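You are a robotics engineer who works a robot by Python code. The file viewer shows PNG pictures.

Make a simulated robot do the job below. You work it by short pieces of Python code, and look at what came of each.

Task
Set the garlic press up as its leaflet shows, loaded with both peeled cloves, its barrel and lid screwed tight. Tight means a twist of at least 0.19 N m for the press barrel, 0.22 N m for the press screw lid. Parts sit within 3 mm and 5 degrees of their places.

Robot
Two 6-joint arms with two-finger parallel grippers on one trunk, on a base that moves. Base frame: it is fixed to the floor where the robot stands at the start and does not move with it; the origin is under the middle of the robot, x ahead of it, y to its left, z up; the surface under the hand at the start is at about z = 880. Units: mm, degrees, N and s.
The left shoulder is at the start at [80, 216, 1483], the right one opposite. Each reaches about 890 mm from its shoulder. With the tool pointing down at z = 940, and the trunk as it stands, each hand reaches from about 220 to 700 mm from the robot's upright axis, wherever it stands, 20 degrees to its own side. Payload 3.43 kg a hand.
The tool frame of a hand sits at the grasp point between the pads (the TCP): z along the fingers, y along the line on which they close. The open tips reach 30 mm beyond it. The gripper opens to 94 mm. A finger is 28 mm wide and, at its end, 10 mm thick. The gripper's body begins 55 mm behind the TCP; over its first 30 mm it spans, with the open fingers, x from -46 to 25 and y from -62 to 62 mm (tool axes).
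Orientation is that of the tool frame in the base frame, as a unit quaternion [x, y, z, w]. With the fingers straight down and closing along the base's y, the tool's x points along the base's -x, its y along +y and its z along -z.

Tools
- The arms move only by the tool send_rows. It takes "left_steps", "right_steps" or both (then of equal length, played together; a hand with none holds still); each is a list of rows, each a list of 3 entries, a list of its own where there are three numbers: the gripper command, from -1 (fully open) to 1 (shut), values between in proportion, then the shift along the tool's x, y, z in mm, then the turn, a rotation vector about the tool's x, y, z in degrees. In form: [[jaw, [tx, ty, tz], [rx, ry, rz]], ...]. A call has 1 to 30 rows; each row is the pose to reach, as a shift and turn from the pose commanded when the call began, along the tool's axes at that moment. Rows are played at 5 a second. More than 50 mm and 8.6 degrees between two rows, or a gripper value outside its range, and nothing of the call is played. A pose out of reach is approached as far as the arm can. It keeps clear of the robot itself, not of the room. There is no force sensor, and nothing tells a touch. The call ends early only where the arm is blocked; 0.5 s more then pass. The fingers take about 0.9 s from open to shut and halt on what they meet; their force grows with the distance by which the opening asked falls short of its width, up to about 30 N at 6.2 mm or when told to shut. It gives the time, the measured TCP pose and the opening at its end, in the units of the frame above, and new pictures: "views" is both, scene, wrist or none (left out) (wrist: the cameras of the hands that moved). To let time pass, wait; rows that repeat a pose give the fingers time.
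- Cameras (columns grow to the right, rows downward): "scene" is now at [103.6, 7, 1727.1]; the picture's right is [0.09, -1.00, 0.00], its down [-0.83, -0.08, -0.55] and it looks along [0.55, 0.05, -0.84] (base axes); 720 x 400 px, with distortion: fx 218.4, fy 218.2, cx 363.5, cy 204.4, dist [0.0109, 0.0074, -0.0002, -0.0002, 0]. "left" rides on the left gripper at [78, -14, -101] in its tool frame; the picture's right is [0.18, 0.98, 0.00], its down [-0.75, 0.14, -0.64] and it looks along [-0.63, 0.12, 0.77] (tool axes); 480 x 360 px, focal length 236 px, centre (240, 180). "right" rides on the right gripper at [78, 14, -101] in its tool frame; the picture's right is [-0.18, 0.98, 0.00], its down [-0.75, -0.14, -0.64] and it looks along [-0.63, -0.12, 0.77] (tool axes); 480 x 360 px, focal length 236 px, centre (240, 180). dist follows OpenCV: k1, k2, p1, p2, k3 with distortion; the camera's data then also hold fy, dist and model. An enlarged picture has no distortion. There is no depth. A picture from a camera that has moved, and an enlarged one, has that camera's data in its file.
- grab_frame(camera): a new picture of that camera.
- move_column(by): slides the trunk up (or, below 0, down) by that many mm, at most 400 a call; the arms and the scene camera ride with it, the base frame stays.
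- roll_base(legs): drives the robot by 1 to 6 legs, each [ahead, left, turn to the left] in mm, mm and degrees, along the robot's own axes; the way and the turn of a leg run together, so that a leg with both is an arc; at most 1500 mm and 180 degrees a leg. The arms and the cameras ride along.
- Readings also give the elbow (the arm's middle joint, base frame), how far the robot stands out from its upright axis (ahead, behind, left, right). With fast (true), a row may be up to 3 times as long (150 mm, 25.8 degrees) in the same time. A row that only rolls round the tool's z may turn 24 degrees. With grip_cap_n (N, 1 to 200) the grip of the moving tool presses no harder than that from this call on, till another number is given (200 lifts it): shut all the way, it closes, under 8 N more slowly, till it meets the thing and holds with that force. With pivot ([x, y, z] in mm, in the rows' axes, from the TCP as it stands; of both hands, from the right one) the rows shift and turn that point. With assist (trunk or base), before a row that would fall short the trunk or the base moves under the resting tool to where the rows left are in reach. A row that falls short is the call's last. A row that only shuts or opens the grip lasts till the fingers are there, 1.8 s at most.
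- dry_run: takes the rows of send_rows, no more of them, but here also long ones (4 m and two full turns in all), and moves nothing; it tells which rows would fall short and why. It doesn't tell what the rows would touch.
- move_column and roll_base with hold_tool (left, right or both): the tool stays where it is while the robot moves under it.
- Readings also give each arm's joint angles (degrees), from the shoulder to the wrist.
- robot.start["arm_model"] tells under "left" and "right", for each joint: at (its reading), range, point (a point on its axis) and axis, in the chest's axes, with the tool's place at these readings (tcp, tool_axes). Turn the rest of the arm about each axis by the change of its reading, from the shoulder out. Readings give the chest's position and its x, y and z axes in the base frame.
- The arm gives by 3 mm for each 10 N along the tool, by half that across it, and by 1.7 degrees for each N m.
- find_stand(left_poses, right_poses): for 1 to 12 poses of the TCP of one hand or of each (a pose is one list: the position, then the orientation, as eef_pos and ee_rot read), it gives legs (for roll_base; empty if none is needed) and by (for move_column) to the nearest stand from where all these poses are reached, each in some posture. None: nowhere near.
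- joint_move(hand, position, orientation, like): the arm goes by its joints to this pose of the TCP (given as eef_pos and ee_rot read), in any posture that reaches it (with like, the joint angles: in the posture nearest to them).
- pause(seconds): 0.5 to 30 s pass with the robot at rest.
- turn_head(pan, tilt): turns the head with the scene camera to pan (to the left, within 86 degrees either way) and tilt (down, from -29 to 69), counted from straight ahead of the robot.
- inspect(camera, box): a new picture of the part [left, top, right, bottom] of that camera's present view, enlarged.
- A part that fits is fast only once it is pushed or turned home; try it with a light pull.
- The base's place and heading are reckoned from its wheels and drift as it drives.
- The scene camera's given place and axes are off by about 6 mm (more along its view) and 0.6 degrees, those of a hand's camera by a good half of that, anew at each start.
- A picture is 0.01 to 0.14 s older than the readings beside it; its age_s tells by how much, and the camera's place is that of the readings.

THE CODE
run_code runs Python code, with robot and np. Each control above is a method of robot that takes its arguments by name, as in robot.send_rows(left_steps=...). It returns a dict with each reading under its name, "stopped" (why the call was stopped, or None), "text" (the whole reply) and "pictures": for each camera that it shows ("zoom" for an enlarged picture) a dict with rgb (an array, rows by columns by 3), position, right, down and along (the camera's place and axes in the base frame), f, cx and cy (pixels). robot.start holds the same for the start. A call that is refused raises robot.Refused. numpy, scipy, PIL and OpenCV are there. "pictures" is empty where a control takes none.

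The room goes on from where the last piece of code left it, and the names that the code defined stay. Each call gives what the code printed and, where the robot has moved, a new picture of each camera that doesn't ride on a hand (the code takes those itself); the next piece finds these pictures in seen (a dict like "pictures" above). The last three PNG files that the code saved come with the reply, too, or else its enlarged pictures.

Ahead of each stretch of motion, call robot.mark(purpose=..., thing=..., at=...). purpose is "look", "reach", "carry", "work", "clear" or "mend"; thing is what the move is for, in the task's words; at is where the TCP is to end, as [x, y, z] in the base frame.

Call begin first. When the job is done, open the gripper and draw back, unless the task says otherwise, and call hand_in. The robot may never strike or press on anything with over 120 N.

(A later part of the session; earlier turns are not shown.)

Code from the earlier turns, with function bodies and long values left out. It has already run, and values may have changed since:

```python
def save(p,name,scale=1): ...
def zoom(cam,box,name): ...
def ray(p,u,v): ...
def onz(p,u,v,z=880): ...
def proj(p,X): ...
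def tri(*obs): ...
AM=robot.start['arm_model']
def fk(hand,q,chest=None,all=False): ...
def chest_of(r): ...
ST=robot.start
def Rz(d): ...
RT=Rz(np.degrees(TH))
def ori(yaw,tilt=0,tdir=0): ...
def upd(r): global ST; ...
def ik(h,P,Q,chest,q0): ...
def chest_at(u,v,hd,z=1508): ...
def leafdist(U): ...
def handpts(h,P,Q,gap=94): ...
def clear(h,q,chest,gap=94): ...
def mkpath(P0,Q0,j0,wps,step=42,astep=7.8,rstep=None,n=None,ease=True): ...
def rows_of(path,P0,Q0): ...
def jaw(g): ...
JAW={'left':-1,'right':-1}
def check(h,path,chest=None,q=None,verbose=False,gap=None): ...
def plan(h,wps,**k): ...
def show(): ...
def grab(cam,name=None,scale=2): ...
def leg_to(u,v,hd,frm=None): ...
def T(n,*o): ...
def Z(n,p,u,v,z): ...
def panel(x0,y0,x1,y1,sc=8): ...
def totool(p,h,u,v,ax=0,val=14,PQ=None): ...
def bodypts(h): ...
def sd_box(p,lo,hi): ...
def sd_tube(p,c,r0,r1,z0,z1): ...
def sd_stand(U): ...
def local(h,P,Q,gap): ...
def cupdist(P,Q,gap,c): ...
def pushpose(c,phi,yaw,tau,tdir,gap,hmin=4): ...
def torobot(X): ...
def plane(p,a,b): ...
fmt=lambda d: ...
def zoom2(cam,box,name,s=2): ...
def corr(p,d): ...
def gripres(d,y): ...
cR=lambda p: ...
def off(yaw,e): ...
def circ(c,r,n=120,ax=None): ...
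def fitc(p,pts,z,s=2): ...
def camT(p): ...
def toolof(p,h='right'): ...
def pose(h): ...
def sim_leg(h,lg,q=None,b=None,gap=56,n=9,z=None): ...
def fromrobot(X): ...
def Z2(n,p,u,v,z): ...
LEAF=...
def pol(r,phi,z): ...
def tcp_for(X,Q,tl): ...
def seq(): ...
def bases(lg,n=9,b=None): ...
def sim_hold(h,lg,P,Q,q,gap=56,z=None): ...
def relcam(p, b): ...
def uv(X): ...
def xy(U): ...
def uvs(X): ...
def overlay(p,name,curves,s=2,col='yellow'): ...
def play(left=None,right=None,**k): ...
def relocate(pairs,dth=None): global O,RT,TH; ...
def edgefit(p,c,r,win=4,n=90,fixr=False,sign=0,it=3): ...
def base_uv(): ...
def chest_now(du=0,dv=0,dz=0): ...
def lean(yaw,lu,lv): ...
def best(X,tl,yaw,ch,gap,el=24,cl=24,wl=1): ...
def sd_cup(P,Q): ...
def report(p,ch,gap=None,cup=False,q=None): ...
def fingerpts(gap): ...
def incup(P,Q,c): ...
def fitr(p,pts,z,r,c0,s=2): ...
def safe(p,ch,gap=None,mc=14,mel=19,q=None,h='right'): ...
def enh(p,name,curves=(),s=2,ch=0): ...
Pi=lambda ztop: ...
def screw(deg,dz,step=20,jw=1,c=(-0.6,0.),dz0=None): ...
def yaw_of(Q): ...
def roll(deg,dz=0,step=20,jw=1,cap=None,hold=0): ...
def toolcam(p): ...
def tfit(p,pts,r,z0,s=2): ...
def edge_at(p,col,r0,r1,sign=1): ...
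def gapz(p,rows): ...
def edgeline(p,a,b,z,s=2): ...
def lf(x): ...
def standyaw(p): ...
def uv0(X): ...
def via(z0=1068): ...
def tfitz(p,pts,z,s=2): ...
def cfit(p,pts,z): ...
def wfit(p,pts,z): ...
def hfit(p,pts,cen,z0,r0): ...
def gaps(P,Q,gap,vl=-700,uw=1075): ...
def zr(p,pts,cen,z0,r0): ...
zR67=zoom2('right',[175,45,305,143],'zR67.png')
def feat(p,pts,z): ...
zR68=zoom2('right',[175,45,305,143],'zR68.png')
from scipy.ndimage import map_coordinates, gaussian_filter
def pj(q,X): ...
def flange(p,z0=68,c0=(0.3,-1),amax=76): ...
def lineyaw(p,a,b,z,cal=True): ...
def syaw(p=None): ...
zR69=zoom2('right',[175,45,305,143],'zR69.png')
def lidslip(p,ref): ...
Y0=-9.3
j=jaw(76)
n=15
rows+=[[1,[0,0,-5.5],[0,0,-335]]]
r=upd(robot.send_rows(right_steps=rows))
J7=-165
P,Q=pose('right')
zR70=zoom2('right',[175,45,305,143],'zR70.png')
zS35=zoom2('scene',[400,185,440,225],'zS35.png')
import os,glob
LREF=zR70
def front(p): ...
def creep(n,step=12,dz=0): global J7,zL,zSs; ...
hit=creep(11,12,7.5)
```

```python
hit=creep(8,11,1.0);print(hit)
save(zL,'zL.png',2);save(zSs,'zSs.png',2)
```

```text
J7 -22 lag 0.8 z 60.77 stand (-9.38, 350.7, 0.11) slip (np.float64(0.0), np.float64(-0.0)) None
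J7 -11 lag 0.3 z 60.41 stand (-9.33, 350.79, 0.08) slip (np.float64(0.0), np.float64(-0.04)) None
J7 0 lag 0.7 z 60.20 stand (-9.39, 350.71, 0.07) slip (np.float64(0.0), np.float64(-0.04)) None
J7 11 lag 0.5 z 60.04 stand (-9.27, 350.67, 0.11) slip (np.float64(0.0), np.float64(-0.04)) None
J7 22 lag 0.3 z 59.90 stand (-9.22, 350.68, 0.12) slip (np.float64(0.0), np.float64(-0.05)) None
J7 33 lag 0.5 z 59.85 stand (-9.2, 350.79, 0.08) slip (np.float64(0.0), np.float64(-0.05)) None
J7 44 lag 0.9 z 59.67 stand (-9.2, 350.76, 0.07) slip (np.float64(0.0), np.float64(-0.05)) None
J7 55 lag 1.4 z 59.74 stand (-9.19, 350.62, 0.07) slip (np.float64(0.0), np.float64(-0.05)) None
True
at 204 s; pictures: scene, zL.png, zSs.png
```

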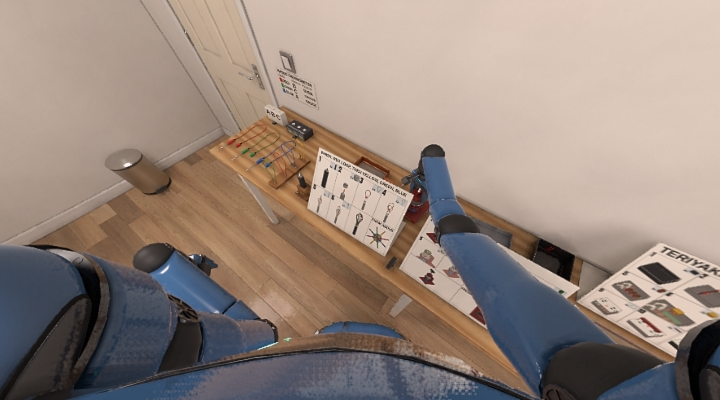

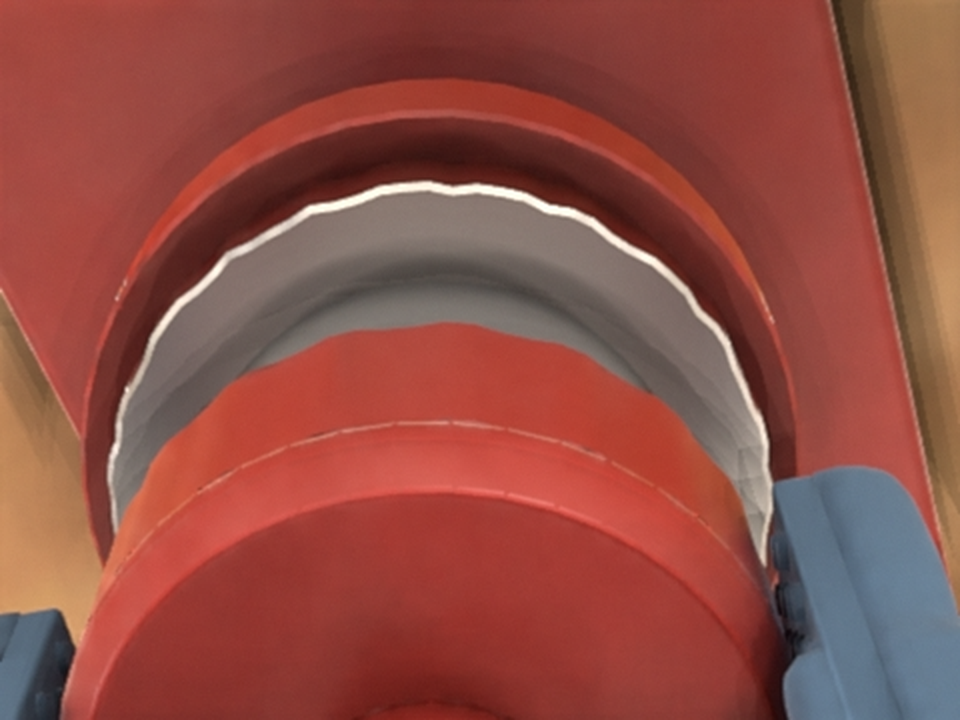

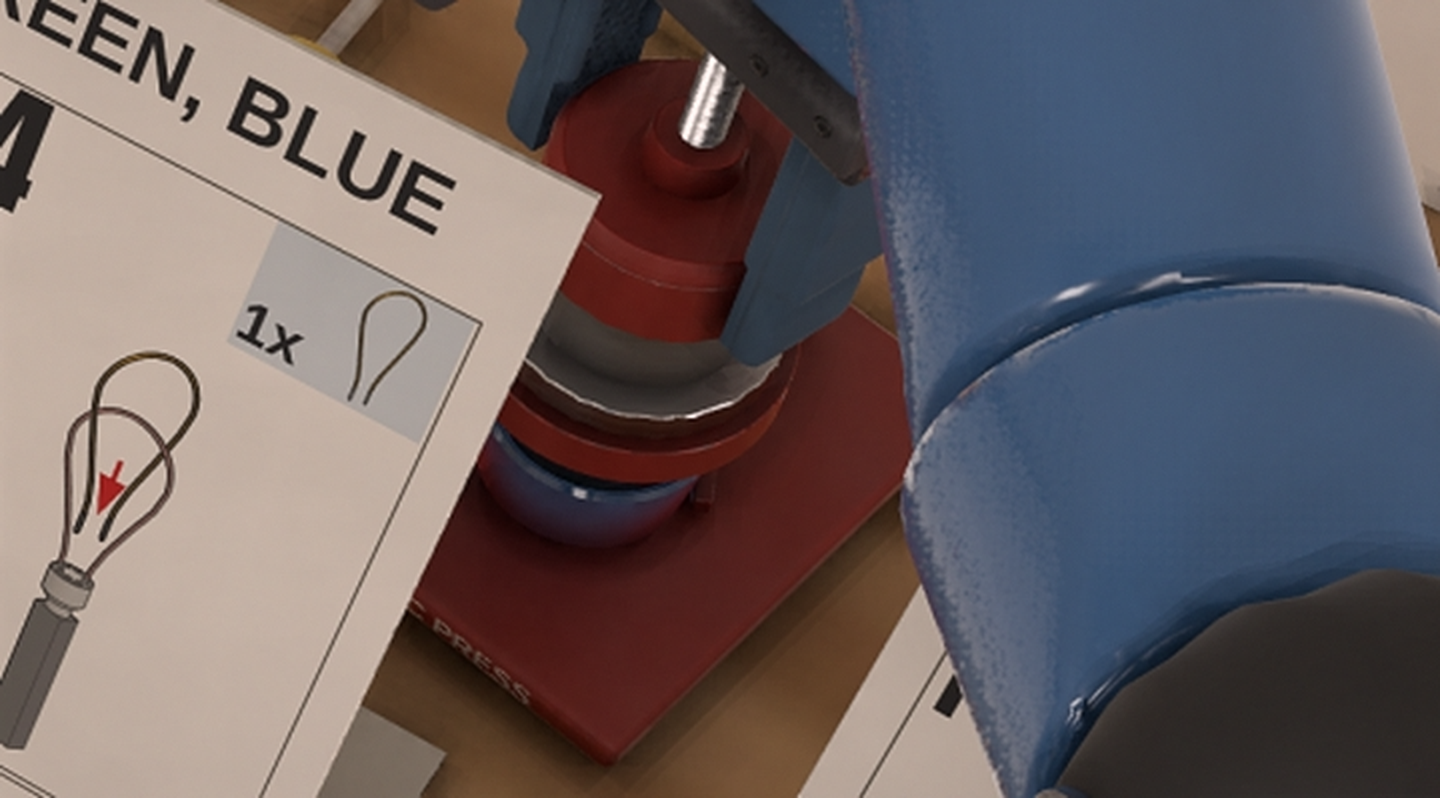

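```python
zprev=zSs
hit=creep(1,5,0);print(hit)
save(zL,'zL.png',2);save(zSs,'zSs.png',2)
```

```text
J7 60 lag 1.3 z 59.64 stand (-9.18, 350.63, 0.08) slip (np.float64(0.0), np.float64(-0.05)) None
True
at 205 s; pictures: scene, zL.png, zSs.png
```

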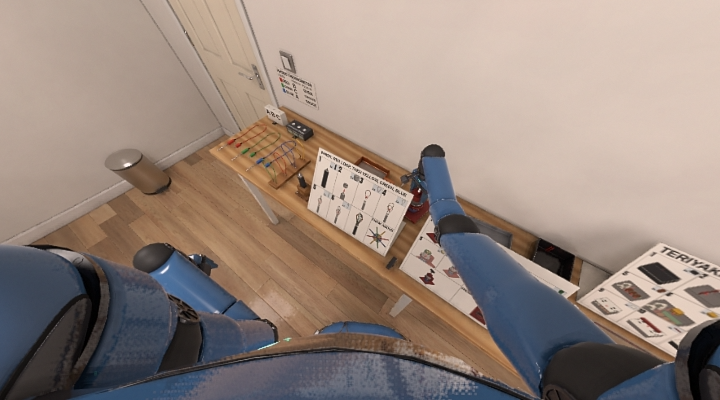

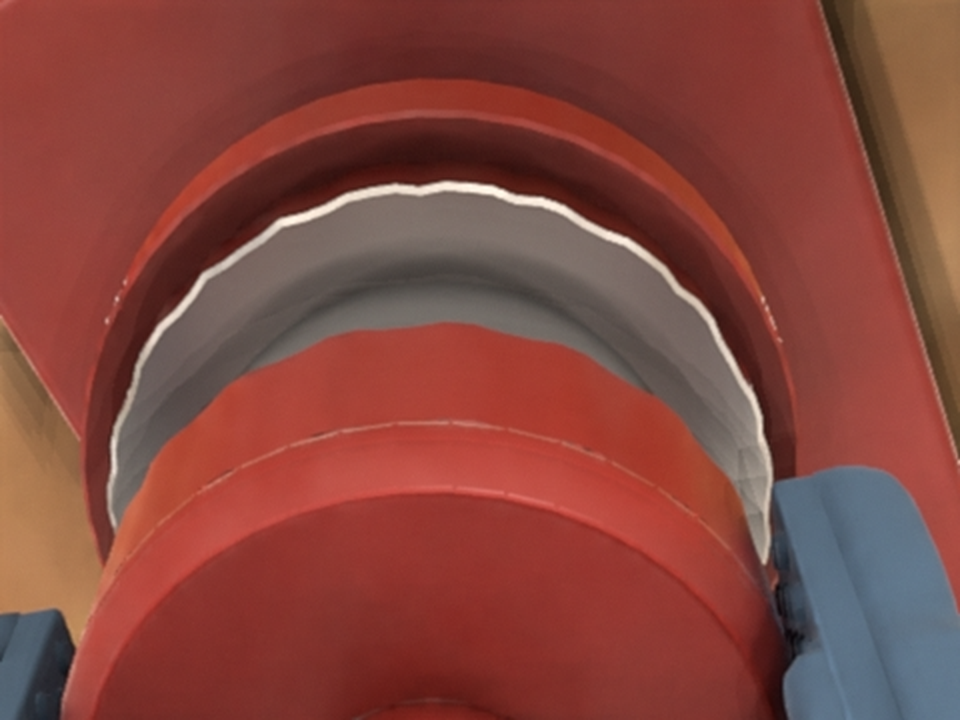

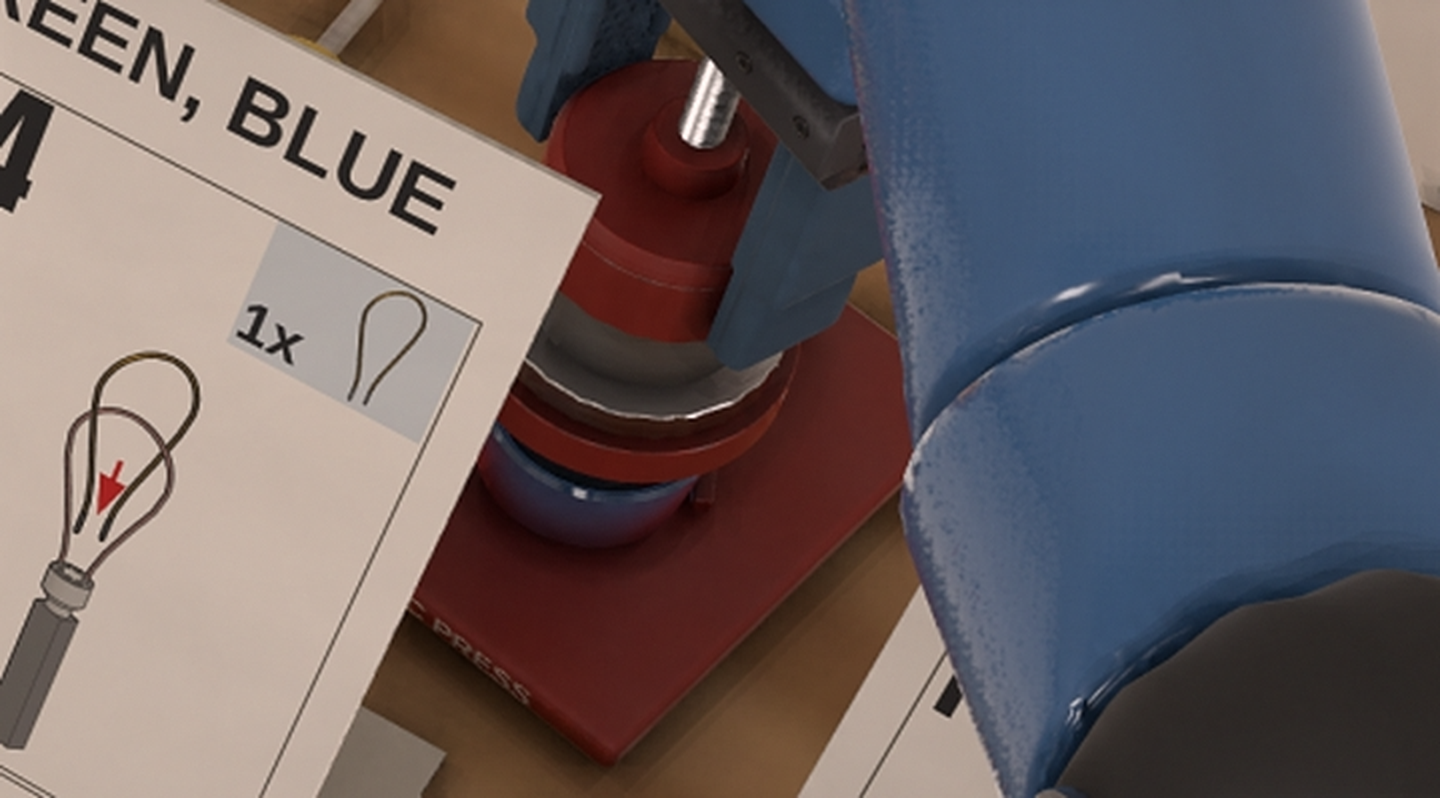

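```python
for i in range(3):
    creep(1,8,0)
    if J7-ST['right_joint angles'][6]>=1.8 or abs(syaw(zSs)[0]-Y0)>0.6 or abs(lidslip(zL,LREF)[0])>=1: break
save(zL,'zL.png',2);save(zSs,'zSs.png',2)
```

```text
J7 68 lag 1.5 z 58.66 stand (-9.37, 350.7, 0.08) slip (np.float64(-2.0), np.float64(-0.37)) None
at 205 s; pictures: scene, zL.png, zSs.png
```

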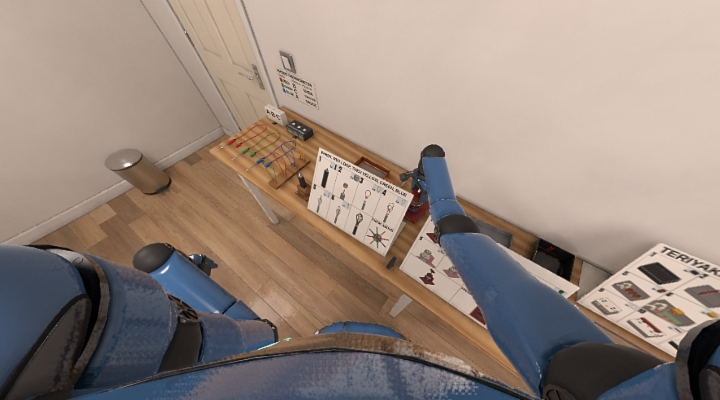

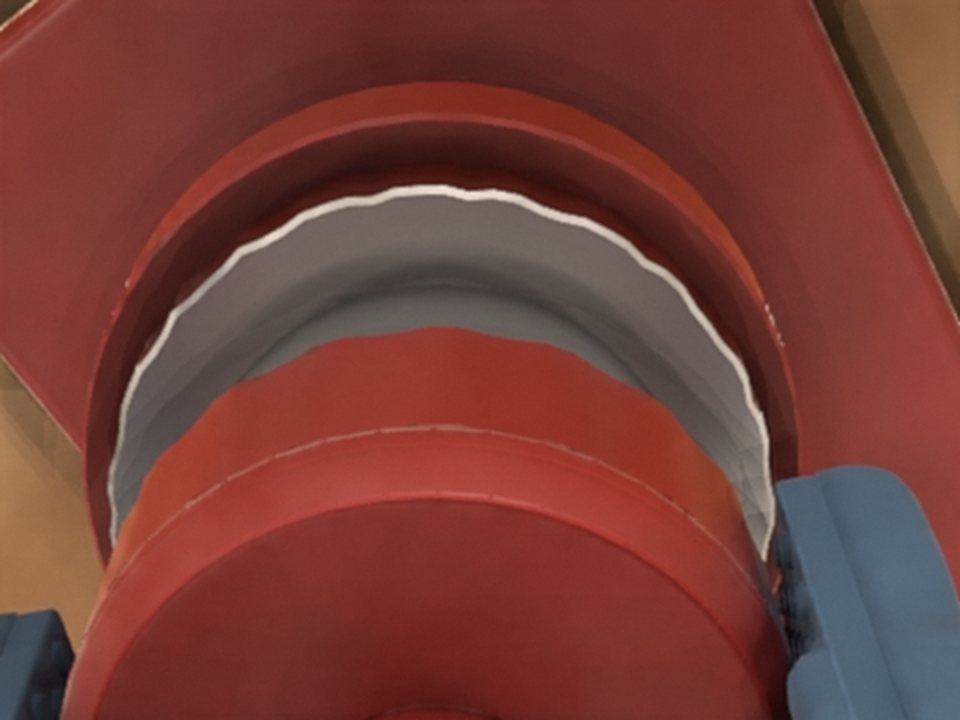

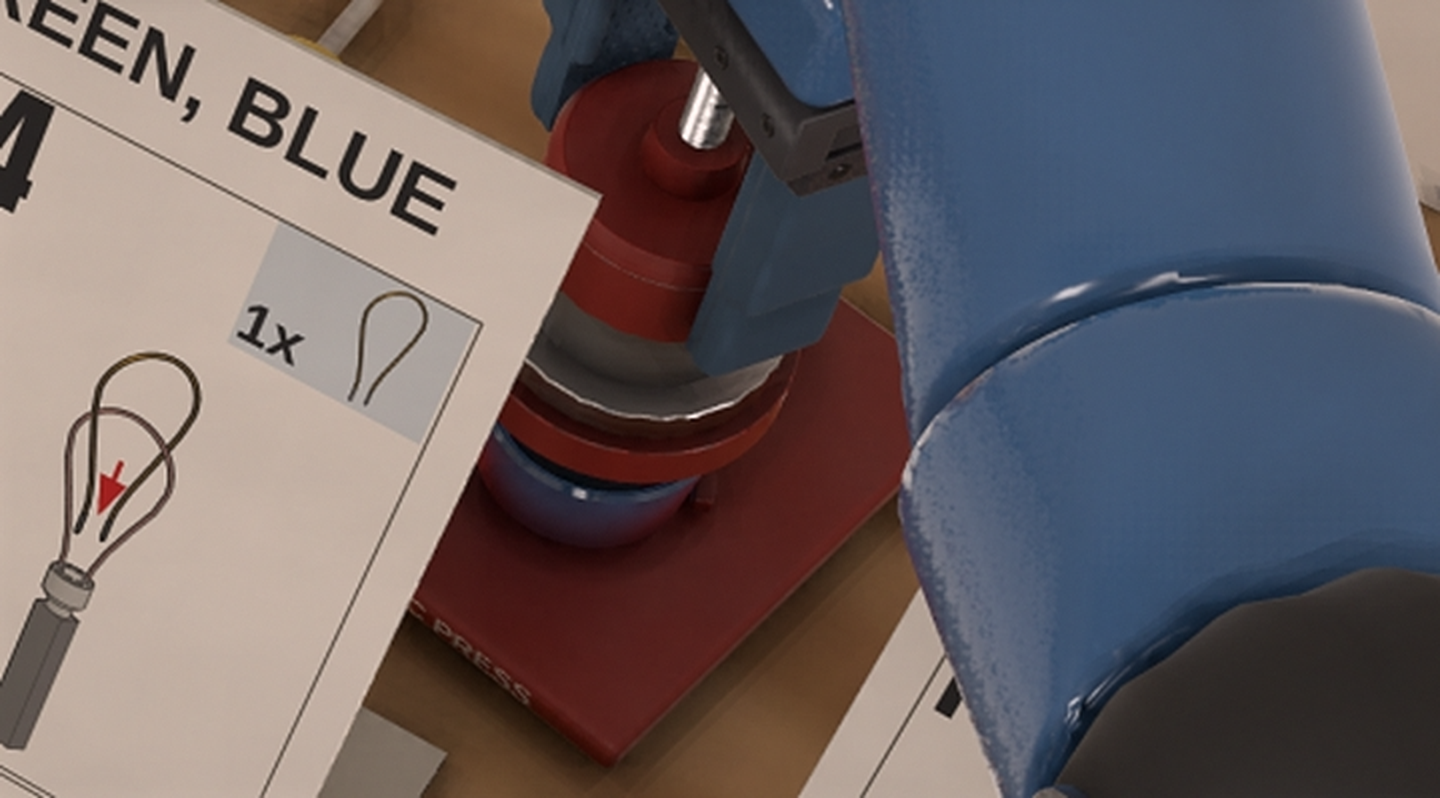

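```python
relocate([((866.4,400.6),(873.3,402))],dth=0)
zS37=zoom2('scene',[375,245,410,280],'zS37.png')
q0=np.array(ST['right_joint angles']);ch=chest_now()
print(base_uv(),AM['right']['range'])
_,_,pts=fk('right',q0,ch,all=True);print([uv(x) for x in pts])
SH=uv(pts[1])
def need(X,yw):
    az=np.degrees(np.arctan2(X[1]-SH[1],X[0]-SH[0]))
    for t in range(0,70,2):
        q,e=ik('right',xy(X),ori(yw,t,az),ch,np.array([q0[0],30,0,80,0,-100,56]))
        if e<.3 and q[5]>-112: return t,round(az),q
    return None
for X in [(873,402,1110),(860,398,1150),(830,390,1200),(790,378,1215),(740,365,1215),(680,358,1185),(630,352,1120),(595,350,1050),(585,350,990),(582,350,960),(582,350,925)]:
    print(X,need(X,0))
```

```text
shift [6.9 1.4] turn 0.00 res [[0.0, 0.0]]
[204.5  205.01  31.3 ] [[-107.0, 107.0], [-66.0, 124.0], [0.0, 0.0], [2.0, 147.0], [-164.0, 164.0], [-115.0, 115.0], [-172.0, 172.0]]
[array([ 383.93,   62.16, 1607.04]), array([ 384.  ,   62.17, 1505.14]), array([ 446.62,  105.59, 1427.58]), array([ 614.23,  221.97, 1272.31]), array([ 696.52,  279.11, 1231.56]), array([ 873.76,  402.18, 1223.41]), array([ 873.86,  402.05, 1153.41])]
(873, 402, 1110) (0, 35, array([  -3.32,   44.06,    0.  ,   60.51,    0.02, -104.62,   34.8 ]))
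(860, 398, 1150) (2, 35, array([  -3.73,   41.93,    0.  ,   71.85,    0.02, -111.82,   35.21]))
(830, 390, 1200) (20, 36, array([  -4.84,   30.98,    0.  ,   99.68,    0.02, -110.7 ,   36.33]))
(790, 378, 1215) (26, 38, array([  -6.4 ,   24.24,    0.  ,  113.25,    0.02, -111.53,   37.9 ]))
(740, 365, 1215) (30, 40, array([  -8.91,   16.3 ,    0.  ,  124.97,    0.02, -111.32,   40.41]))
(680, 358, 1185) (28, 45, array([ -13.51,    7.72,    0.  ,  131.14,    0.02, -110.9 ,   45.01]))
(630, 352, 1120) (18, 50, array([ -18.22,    1.5 ,    0.  ,  127.47,    0.03, -111.01,   49.71]))
(595, 350, 1050) (6, 54, array([ -22.3 ,   -0.24,    0.  ,  117.23,    0.03, -111.02,   53.79]))
(585, 350, 990) (0, 55, array([ -23.63,   -0.25,    0.  ,  106.3 ,    0.04, -106.09,   55.11]))
(582, 350, 960) (0, 55, array([ -24.03,   -1.08,    0.  ,  101.8 ,    0.04, -100.76,   55.51]))
(582, 350, 925) (0, 55, array([-24.04,  -1.17,   0.  ,  95.63,   0.04, -94.49,  55.51]))
at 205 s; pictures: zS37.png
```

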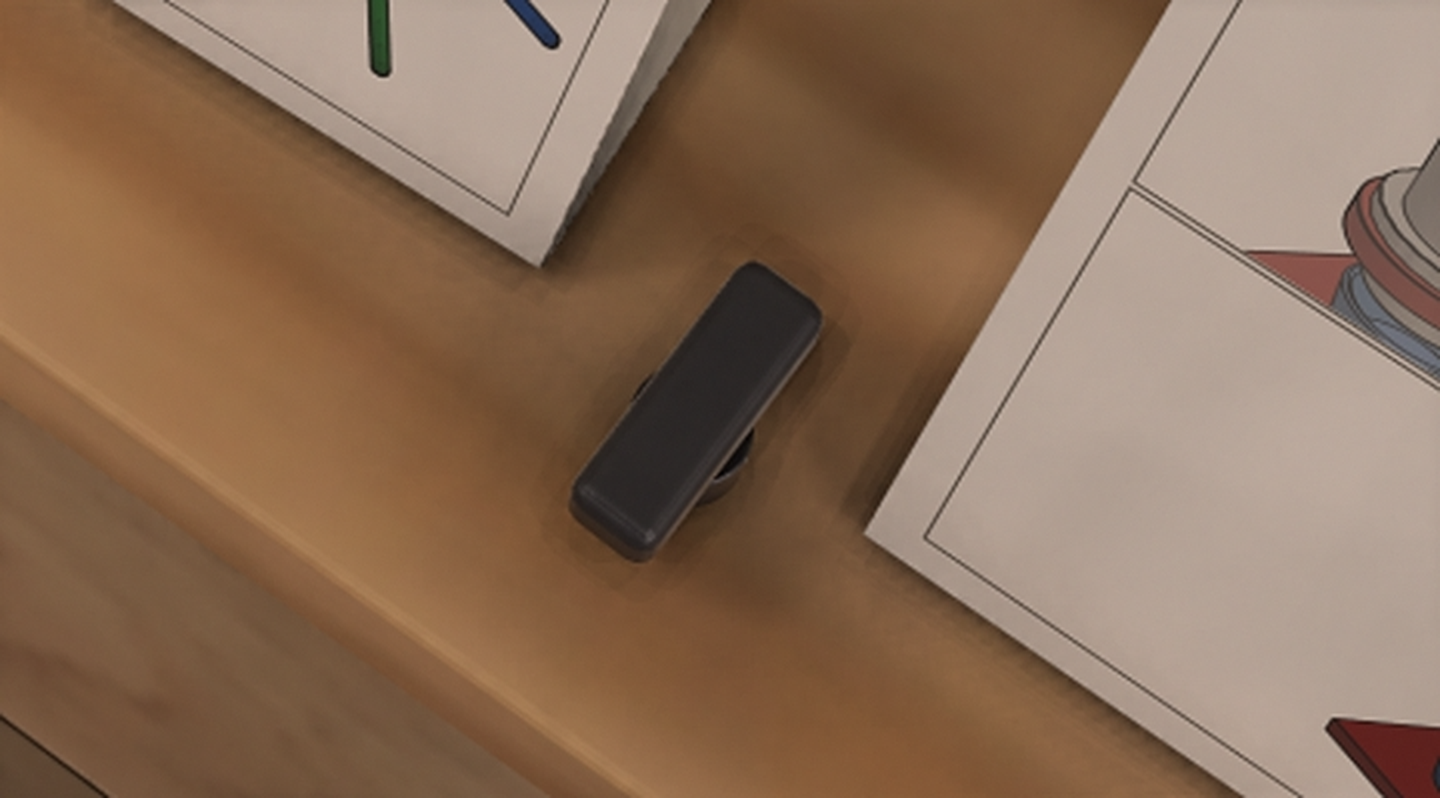

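```python
Zs=lambda u,v,z:uv(onz(zS37,u/2,v/2,z))
cw,cg=Zs(541,267,881),Zs(864,533,881);print('corners',cw,cg)
H=np.array([Zs(u,v,903) for u,v in [(750,260),(824,312),(648,550),(570,494)]]);print(H,H.mean(0))
d=(H[0]+H[1]-H[2]-H[3])/2;print('len',np.linalg.norm(d),'yaw',np.degrees(np.arctan2(d[1],d[0])),'w',np.linalg.norm(H[0]-H[1]))
def seg(Pn,a,b):
    d=b-a;t=np.clip((Pn-a)@d/(d@d),0,1);return np.linalg.norm(Pn-(a+t[:,None]*d),axis=1)
def prism(U,L):
    T=np.array([[L['u0'],878.],[L['u1'],L['z1']],[L['u1']+45,878.]]);Pn=U[:,[0,2]]
    d=np.min([seg(Pn,T[i],T[(i+1)%3]) for i in range(3)],axis=0)
    cr=[(T[(i+1)%3]-T[i])[0]*(Pn-T[i])[:,1]-(T[(i+1)%3]-T[i])[1]*(Pn-T[i])[:,0] for i in range(3)]
    ins=np.all(np.array(cr)<0,axis=0);d=np.where(ins,0,d)
    dv=np.maximum(np.maximum(L['v0']-U[:,1],U[:,1]-L['v1']),0);return np.hypot(d,dv)
def myclear(q,ch,gap,load=None):
    P,Q,pts=fk('right',q,ch,all=True);Hh=uv(handpts('right',P,Q,gap))
    if load is not None: Hh=np.r_[Hh,uv(P+load@Q.T)]
    A=uv(pts);t=np.linspace(0,1,14)[:,None]
    fore=A[3]+t*(A[5]-A[3]);wr=A[5]+t*(uv(P-Q[:,2]*125)-A[5]);up=A[1]+t*(A[3]-A[1])
    f=lambda U:min(prism(U,L).min() for L in LEAF[:2])
    return np.array([f(Hh),f(fore)-55,f(wr)-48,f(up)-65]),A[3]
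def review(p,load=None,verbose=True):
    q=np.array(ST['right_joint angles']);ch=chest_now();w=np.full(4,1e9)
    for P_,Q_,jw in p:
        q,e=ik('right',P_,Q_,ch,q);c,el=myclear(q,ch,max((1-jw)*47,18),load);w=np.minimum(w,c)
        if verbose: print(uv(P_).round(),'e%.1f'%e,q.round(),c.round())
    return w
HP=np.array([582.,350.])
j=jaw(70);j2=jaw(38)
P,Q=pose('right');Pu=uv(P);yw0=yaw_of(Q);print(Pu,yw0)
wps=[(xy([873.3,402,1100]),ori(yw0+8),j),(xy([864,398,1152]),ori(345,5,35),j),(xy([822,382,1196]),ori(355,21,36),jaw(55)),(xy([745,355,1200]),ori(360,29,40),j2),(xy([668,350,1150]),ori(360,24,45),j2),(xy([606,350,1065]),ori(360,9,52),j2),(xy([580,350,985]),ori(360),j2)]
p=plan('right',wps,step=40,astep=7.5)
print(len(p),review(p))
```

```text
corners [590.61 382.36 881.  ] [584.46 310.19 881.  ]
[[606.1  350.62 903.  ]
 [605.9  335.17 903.  ]
 [552.38 336.98 903.  ]
 [552.43 352.97 903.  ]] [579.2  343.93 903.  ]
len 53.63583171995273 yaw -2.226457201712446 w 15.451058440646628
[ 874.14  401.91 1018.41] 328.1716078527175
[ 874.  402. 1040.] e0.0 [ -3.  44.   0.  48.  -0. -92.  65.] [ 29.  54.  74. 116.]
[ 874.  402. 1078.] e0.0 [ -3.  44.   0.  56.  -0. -99.  61.] [ 39.  74.  85. 115.]
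[ 872.  402. 1116.] e0.0 [  -3.   43.    0.   64.   -0. -105.   56.] [ 67.  90. 102. 115.]
[ 864.  398. 1151.] e0.0 [  -4.   41.    0.   74.    0. -110.   50.] [ 86.  99. 117. 115.]
[ 853.  393. 1174.] e0.0 [  -4.   37.    0.   86.   -0. -111.   47.] [ 84. 104. 122. 118.]
[ 835.  387. 1191.] e0.0 [  -4.   32.    0.   96.   -0. -111.   43.] [ 76. 111. 125. 125.]
[ 809.  377. 1197.] e0.0 [  -5.   26.    0.  107.    0. -110.   40.] [ 58. 121. 123. 137.]
[ 773.  363. 1199.] e0.0 [  -6.   20.    0.  117.    1. -111.   40.] [ 32. 138. 118. 154.]
[ 736.  354. 1199.] e0.0 [  -8.   14.    0.  125.    1. -111.   40.] [ 29. 158. 123. 172.]
[ 703.  351. 1181.] e0.0 [ -11.   10.    0.  128.    0. -111.   42.] [ 27. 170. 120. 187.]
[ 674.  350. 1155.] e0.0 [ -13.    5.    0.  129.   -0. -110.   45.] [ 36. 174. 115. 204.]
[ 647.  350. 1128.] e0.0 [ -16.    3.    0.  127.   -1. -111.   48.] [ 44. 171. 113. 214.]
[ 624.  350. 1097.] e0.0 [ -19.    1.    0.  124.   -1. -111.   50.] [ 49. 160. 111. 221.]
[ 605.  350. 1064.] e0.0 [ -21.   -0.    0.  119.   -0. -111.   52.] [ 50. 144. 105. 225.]
[ 591.  350. 1028.] e0.0 [ -23.   -1.    0.  114.   -0. -108.   54.] [ 45. 131.  96. 228.]
[583. 350. 998.] e0.0 [ -24.   -1.    0.  109.   -0. -106.   55.] [ 39. 120.  87. 229.]
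[580. 350. 985.] e0.0 [ -24.   -1.    0.  106.    0. -105.   56.] [ 35. 114.  82. 229.]
17 [ 26.8   54.42  74.11 114.92]
at 205 s; pictures: none, as the robot has not moved
```

```python
j=jaw(74);j2=jaw(38)
wps=[(xy([873.3,402,1102]),ori(yw0+8),j),(xy([864,398,1154]),ori(345,5,35),j),(xy([822,382,1199]),ori(355,22,36),jaw(55)),(xy([745,354,1206]),ori(358,30,40),j2),(xy([666,348,1152]),ori(358,24,45),j2),(xy([604,346,1065]),ori(358,9,52),j2),(xy([582,346,972]),ori(358),j2)]
JAW['right']=j
p=plan('right',wps,step=42,astep=7.5)
print(len(p),review(p,verbose=False))
rows=rows_of(p,*pose('right'))
rows=[[1,[0,0,-4.7],[0,0,-1.0]],[j,[0,0,-4.7],[0,0,-1.0]]]+[[a,[b[0],b[1],b[2]-4.7],c] for a,b,c in rows]
d=robot.dry_run(right_steps=rows);print(d['text'][:300])
if 'every row is in reach' in d['text']:
    robot.mark(purpose="clear",thing="press screw lid",at=[float(x) for x in xy([873,402,1105])])
    r=upd(robot.send_rows(right_steps=rows[:2]))
    print(r['right_finger_gap'],uv(pose('right')[0]))
    zR71=zoom2('right',[140,60,330,203],'zR71.png')
    robot.mark(purpose="reach",thing="black T-handle",at=[float(x) for x in xy([583,346,918])])
    p=plan('right',wps,step=42,astep=7.5)
    r=play(right=p)
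    zR72=zoom2('right',[160,50,320,170],'zR72.png')
    R58=grab('right','R58.png')
```

```text
17 [ 27.    54.96  72.76 115.  ]
every row is in reach
74.4 [ 873.4   400.38 1020.03]
right at [580.14 346.23 973.44] err [-1.86  0.23  1.44] rot err [-0.01  0.42 -0.04] gap 37.4 q [-23.8, -1.6, 0.0, 104.7, 0.5, -103.3, 57.4] chest z 1508.5
at 210 s; pictures: scene, zR71.png, zR72.png, R58.png
```

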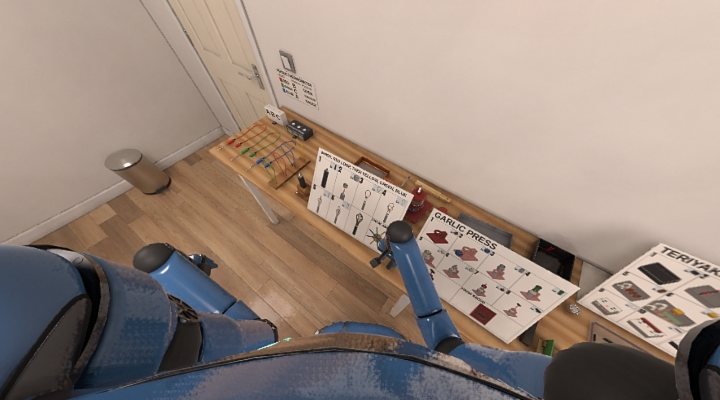

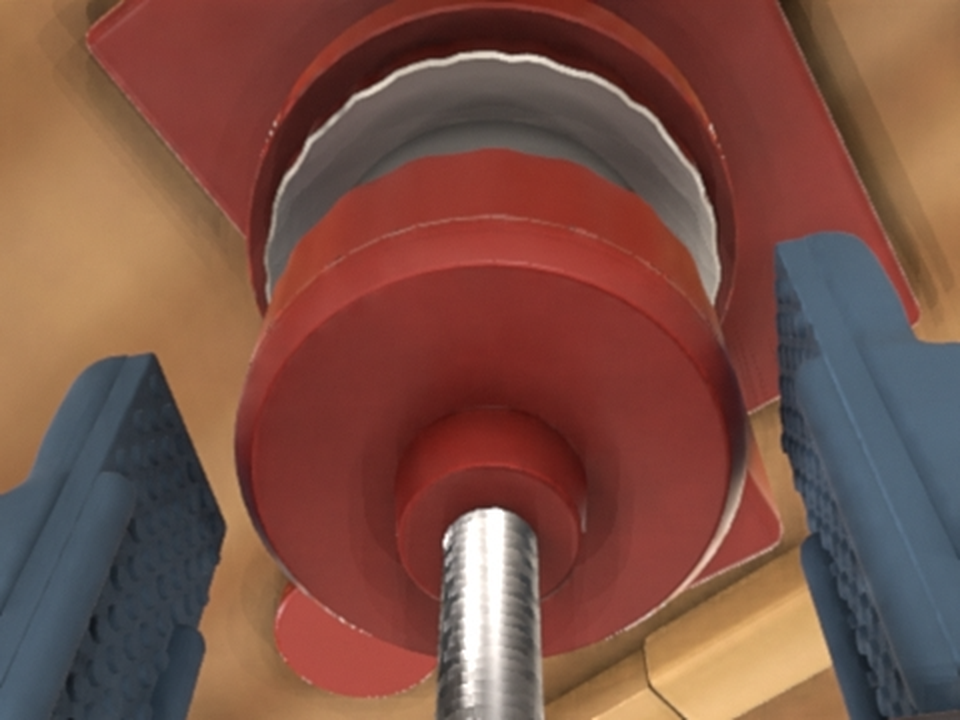

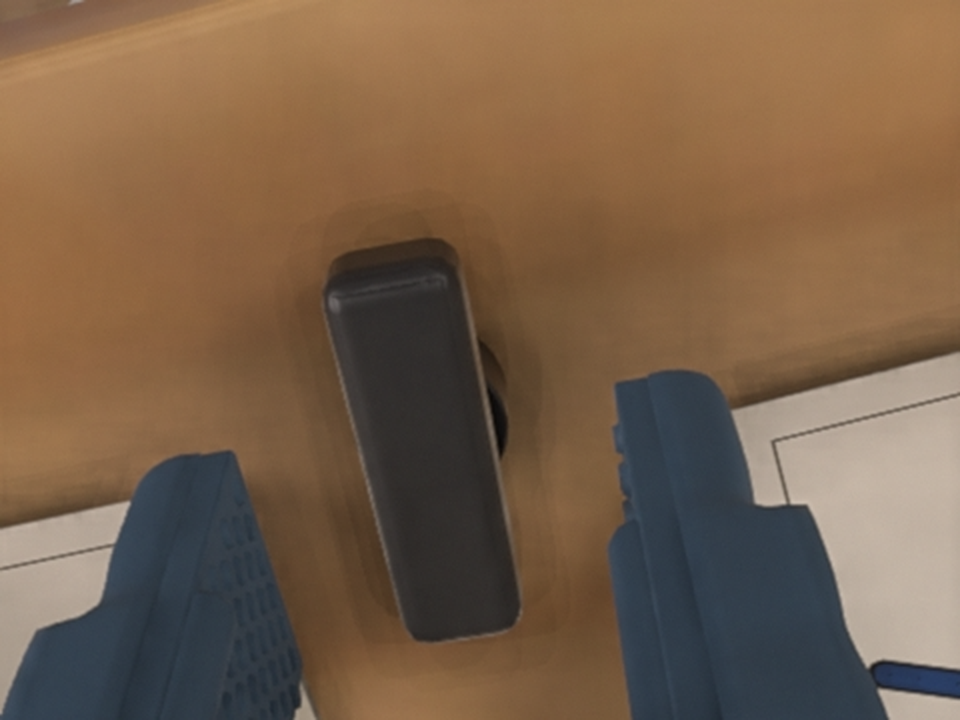

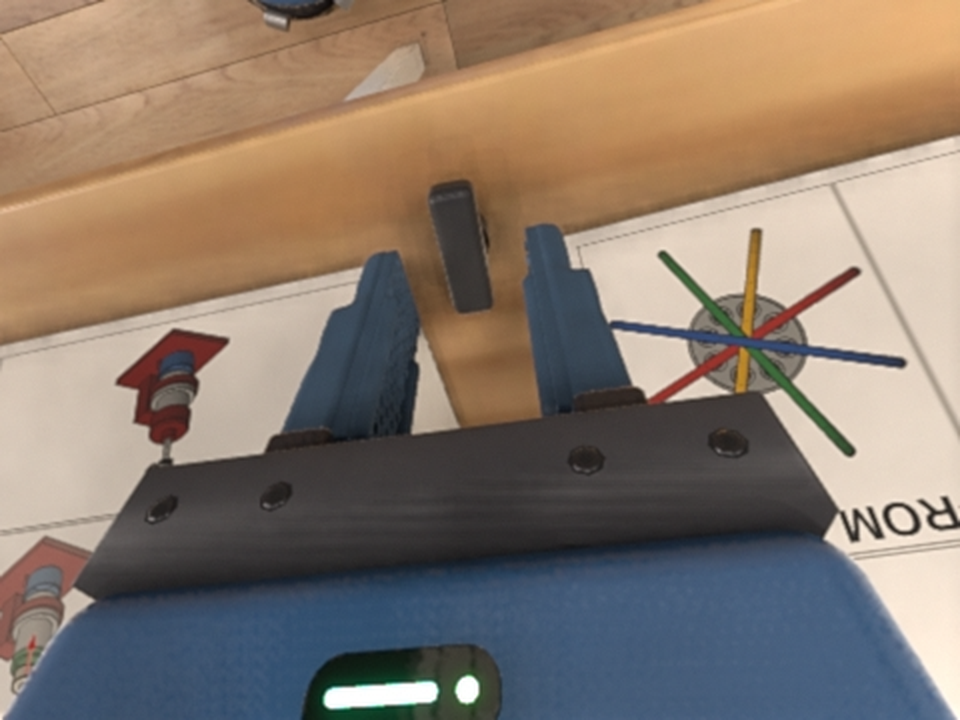

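```python
zS38=zoom2('scene',[495,270,555,320],'zS38.png')
zS39=zoom2('scene',[455,290,505,335],'zS39.png')
zR73=zoom2('right',[200,80,270,165],'zR73.png')
```

```text
at 210 s; pictures: zS38.png, zS39.png, zR73.png
```

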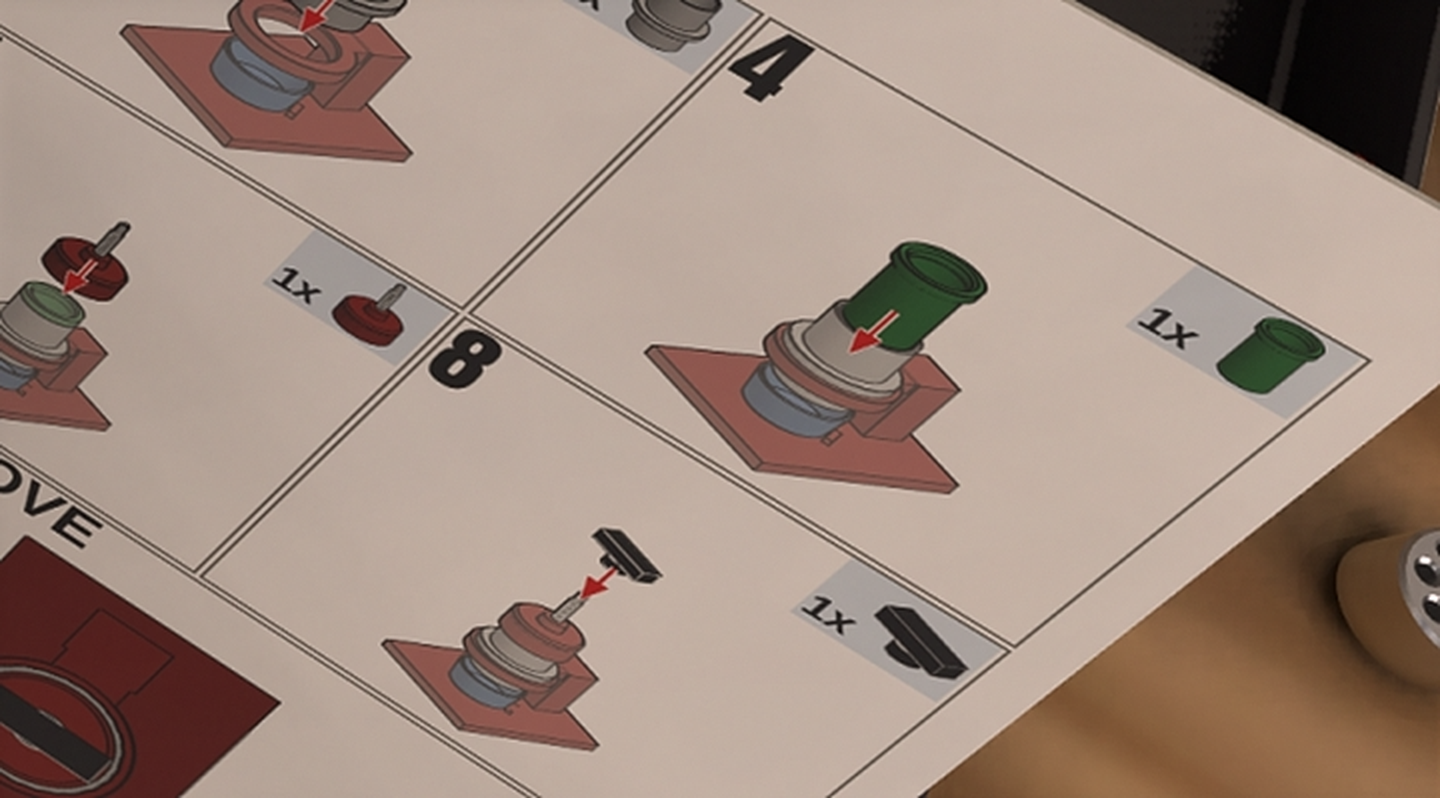

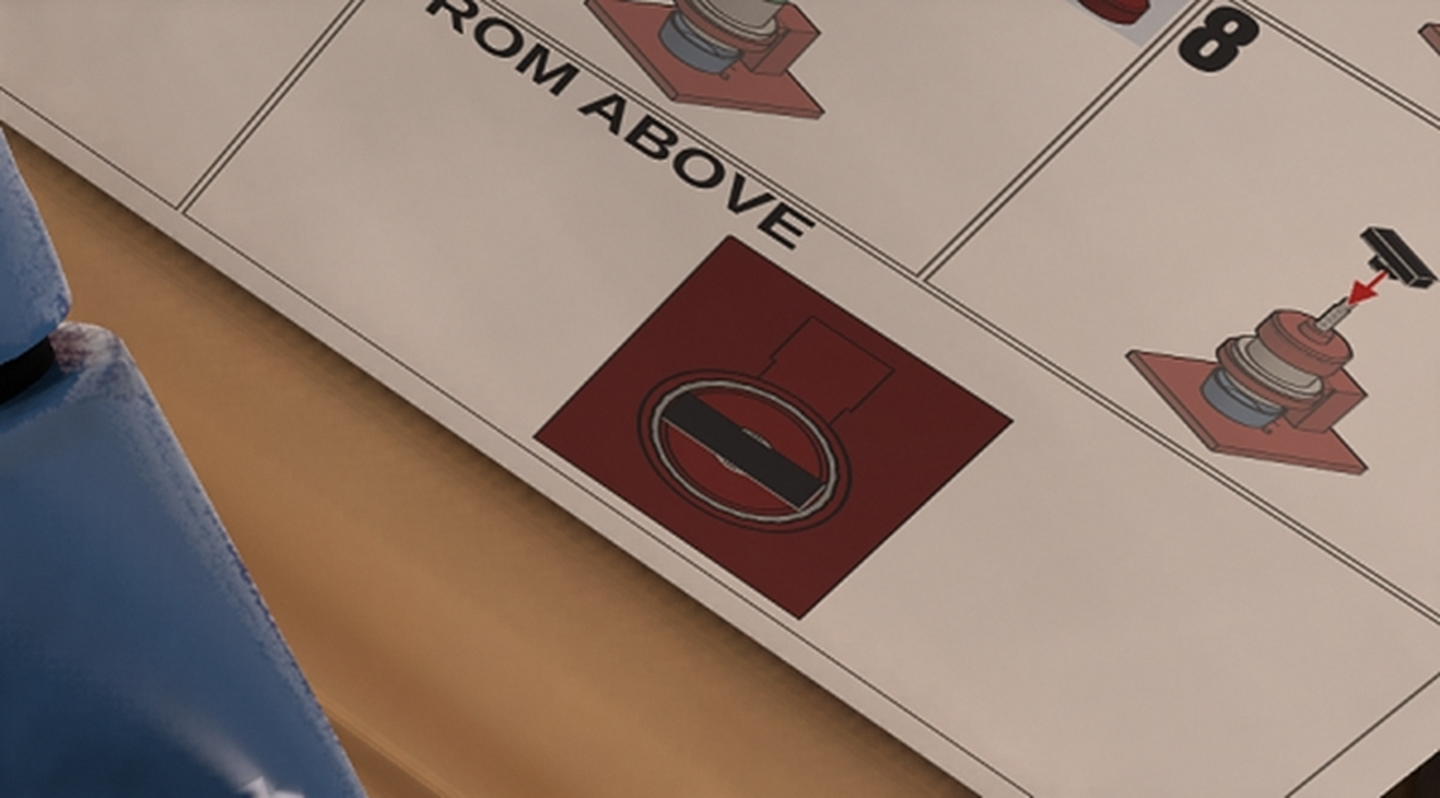

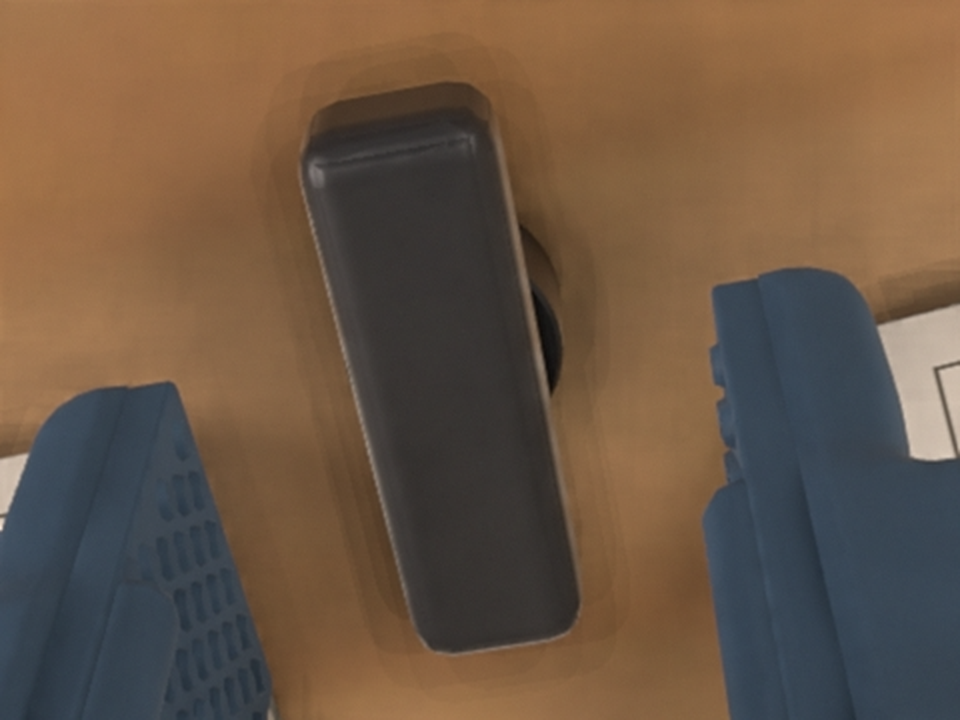

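```python
q=toolcam(zR73);O_=lambda u,v,z:onz(q,u/2,v/2,z)
for z in (68,71,74):
    L1,L2=O_(303,190,z),O_(414,615,z);R1,R2=O_(493,150,z),O_(573,570,z);F=O_(500,648,z);N=O_(395,131,z)
    print(z,'L',L1[:2],L2[:2],'R',R1[:2],R2[:2],'far',F[:2],'near',N[:2],'len',np.linalg.norm(F-N),'mid',(F+N)[:2]/2)
    for zz in np.arange(z,z+20,.25):
        if O_(395,91,zz)[0]<=N[0]: print('   bar bottom at',zz);break
print('hub',[O_(563,345,z)[:2] for z in (82,85,88)],[O_(545,252,z)[:2] for z in (93,95.4)],O_(522,225,95.4))
```

```text
68 L [ 11.39 -13.9 ] [-33.02 -13.75] R [11.86  2.89] [-30.71   2.8 ] far [-38.51  -6.  ] near [14.95 -4.97] len 53.47034589593229 mid [-11.78  -5.49]
   bar bottom at 78.0
71 L [ 10.26 -14.43] [-34.93 -14.28] R [10.74  2.66] [-32.58   2.57] far [-40.52  -6.39] near [13.89 -5.34] len 54.421223310946786 mid [-13.32  -5.87]
   bar bottom at 81.0
74 L [  9.14 -14.95] [-36.84 -14.8 ] R [9.63 2.43] [-34.45   2.34] far [-42.53  -6.78] near [12.83 -5.71] len 55.372100725961275 mid [-14.85  -6.25]
   bar bottom at 84.25
hub [array([-13.66,   4.96]), array([-15.11,   4.78]), array([-16.56,   4.6 ])] [array([-8.63,  4.19]), array([-9.66,  4.05])] [-6.42  2.24 95.4 ]
at 210 s; pictures: none, as the robot has not moved
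```

```python
j=jaw(29)
rows=[[j,[-6,-2.6,14],[0,0,0]],[j,[-12,-4.8,31],[0,0,0]],[j,[-13.4,-5.2,44],[0,0,0]],[j,[-13.4,-5.2,49],[0,0,0]]]
r=upd(robot.send_rows(right_steps=rows));JAW['right']=j
P,Q=pose('right');print(uv(P),RT.T@Q[:,2]*57.3,r['right_finger_gap'],r['stopped'])
zR74=zoom2('right',[175,85,295,195],'zR74.png')
```

```text
[595.98 342.97 923.91] [ -0.21  -0.3  -57.3 ] 29.1 None
at 211 s; pictures: scene, zR74.png
```

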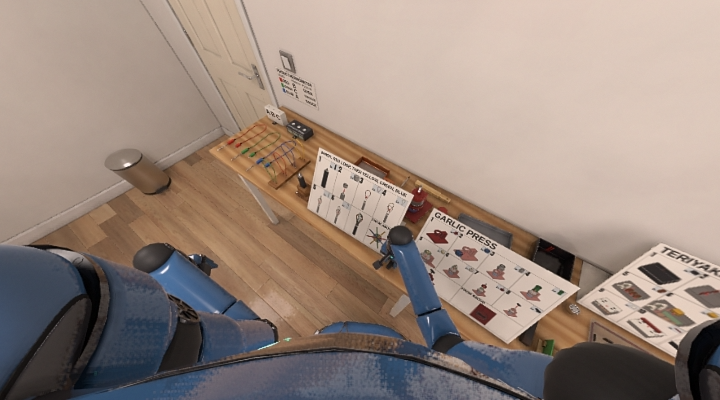

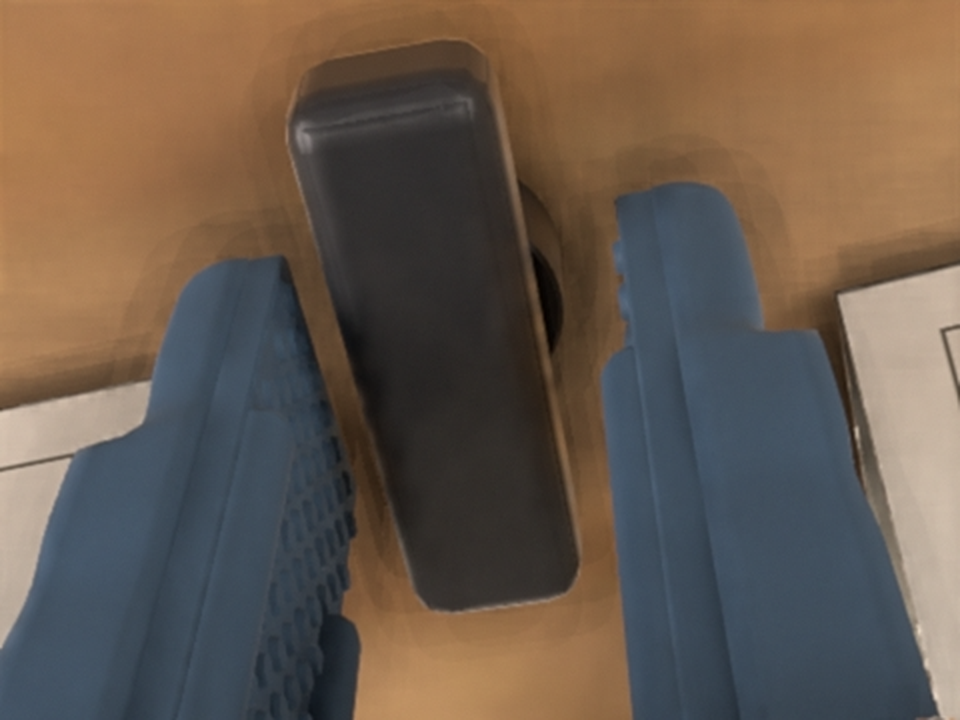

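```python
q=toolcam(zR74);O_=lambda u,v,z:onz(q,u/2,v/2,z)
for z in (18,20,22,24):
    L1,L2=O_(290,150,z),O_(414,585,z);R1,R2=O_(487,110,z),O_(571,545,z);F=O_(500,607,z);N=O_(385,86,z)
    print(z,'L',L1[:2],L2[:2],'R',R1[:2],R2[:2],'far',F[:2],'near',N[:2],'len %.2f'%np.linalg.norm(F-N),'mid',(F+N)[:2]/2)
    for zz in np.arange(z,z+20,.25):
        if O_(385,50,zz)[0]<=N[0]: print('   bar bottom at',zz);break
print('hub top',[O_(563,305,z)[:2] for z in (32,35,38)],[O_(535,252,z)[:2] for z in (32,35,38)],[O_(552,350,z)[:2] for z in (32,35,38)])
print('hub bottom',[[O_(u,v,z)[:2] for u,v in [(521,183),(545,208),(558,238)]] for z in (44,46.4)])
```

```text
18 L [28.03 -9.99] [-17.16  -9.98] R [28.4   6.08] [-15.1    5.96] far [-21.46  -2.18] near [31.7  -1.35] len 53.16 mid [ 5.12 -1.77]
   bar bottom at 26.25
20 L [ 27.25 -10.43] [-18.7  -10.42] R [27.62  5.92] [-16.61   5.79] far [-23.07  -2.49] near [30.98 -1.64] len 54.06 mid [ 3.95 -2.06]
   bar bottom at 28.25
22 L [ 26.47 -10.86] [-20.25 -10.85] R [26.84  5.75] [-18.12   5.63] far [-24.69  -2.79] near [30.25 -1.93] len 54.95 mid [ 2.78 -2.36]
   bar bottom at 30.5
24 L [ 25.68 -11.3 ] [-21.79 -11.29] R [26.07  5.59] [-19.63   5.46] far [-26.31  -3.09] near [29.53 -2.22] len 55.85 mid [ 1.61 -2.66]
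   bar bottom at 32.5
hub top [array([2.92, 8.49]), array([1.3 , 8.32]), array([-0.32,  8.16])] [array([8.84, 6.79]), array([7.35, 6.58]), array([5.87, 6.38])] [array([-1.73,  6.66]), array([-3.45,  6.45]), array([-5.18,  6.25])]
hub bottom [[array([10.45,  5.86]), array([7.42, 7.76]), array([3.99, 8.52])], [array([9.38, 5.7 ]), array([6.31, 7.63]), array([2.82, 8.4 ])]]
at 211 s; pictures: none, as the robot has not moved
```

```python
rows=[[JAW['right'],[2.9,-1.6,0.3],[0,0,0]],[1,[2.9,-1.6,0.3],[0,0,0]]]
r=upd(robot.send_rows(right_steps=rows));JAW['right']=1
P,Q=pose('right');print(uv(P),RT.T@Q[:,2]*57.3,r['right_finger_gap'],r['stopped'])
zR75=zoom2('right',[175,85,295,195],'zR75.png')
```

```text
[592.57 340.21 923.96] [ -0.18  -0.31 -57.3 ] 16.8 None
at 212 s; pictures: scene, zR75.png
```

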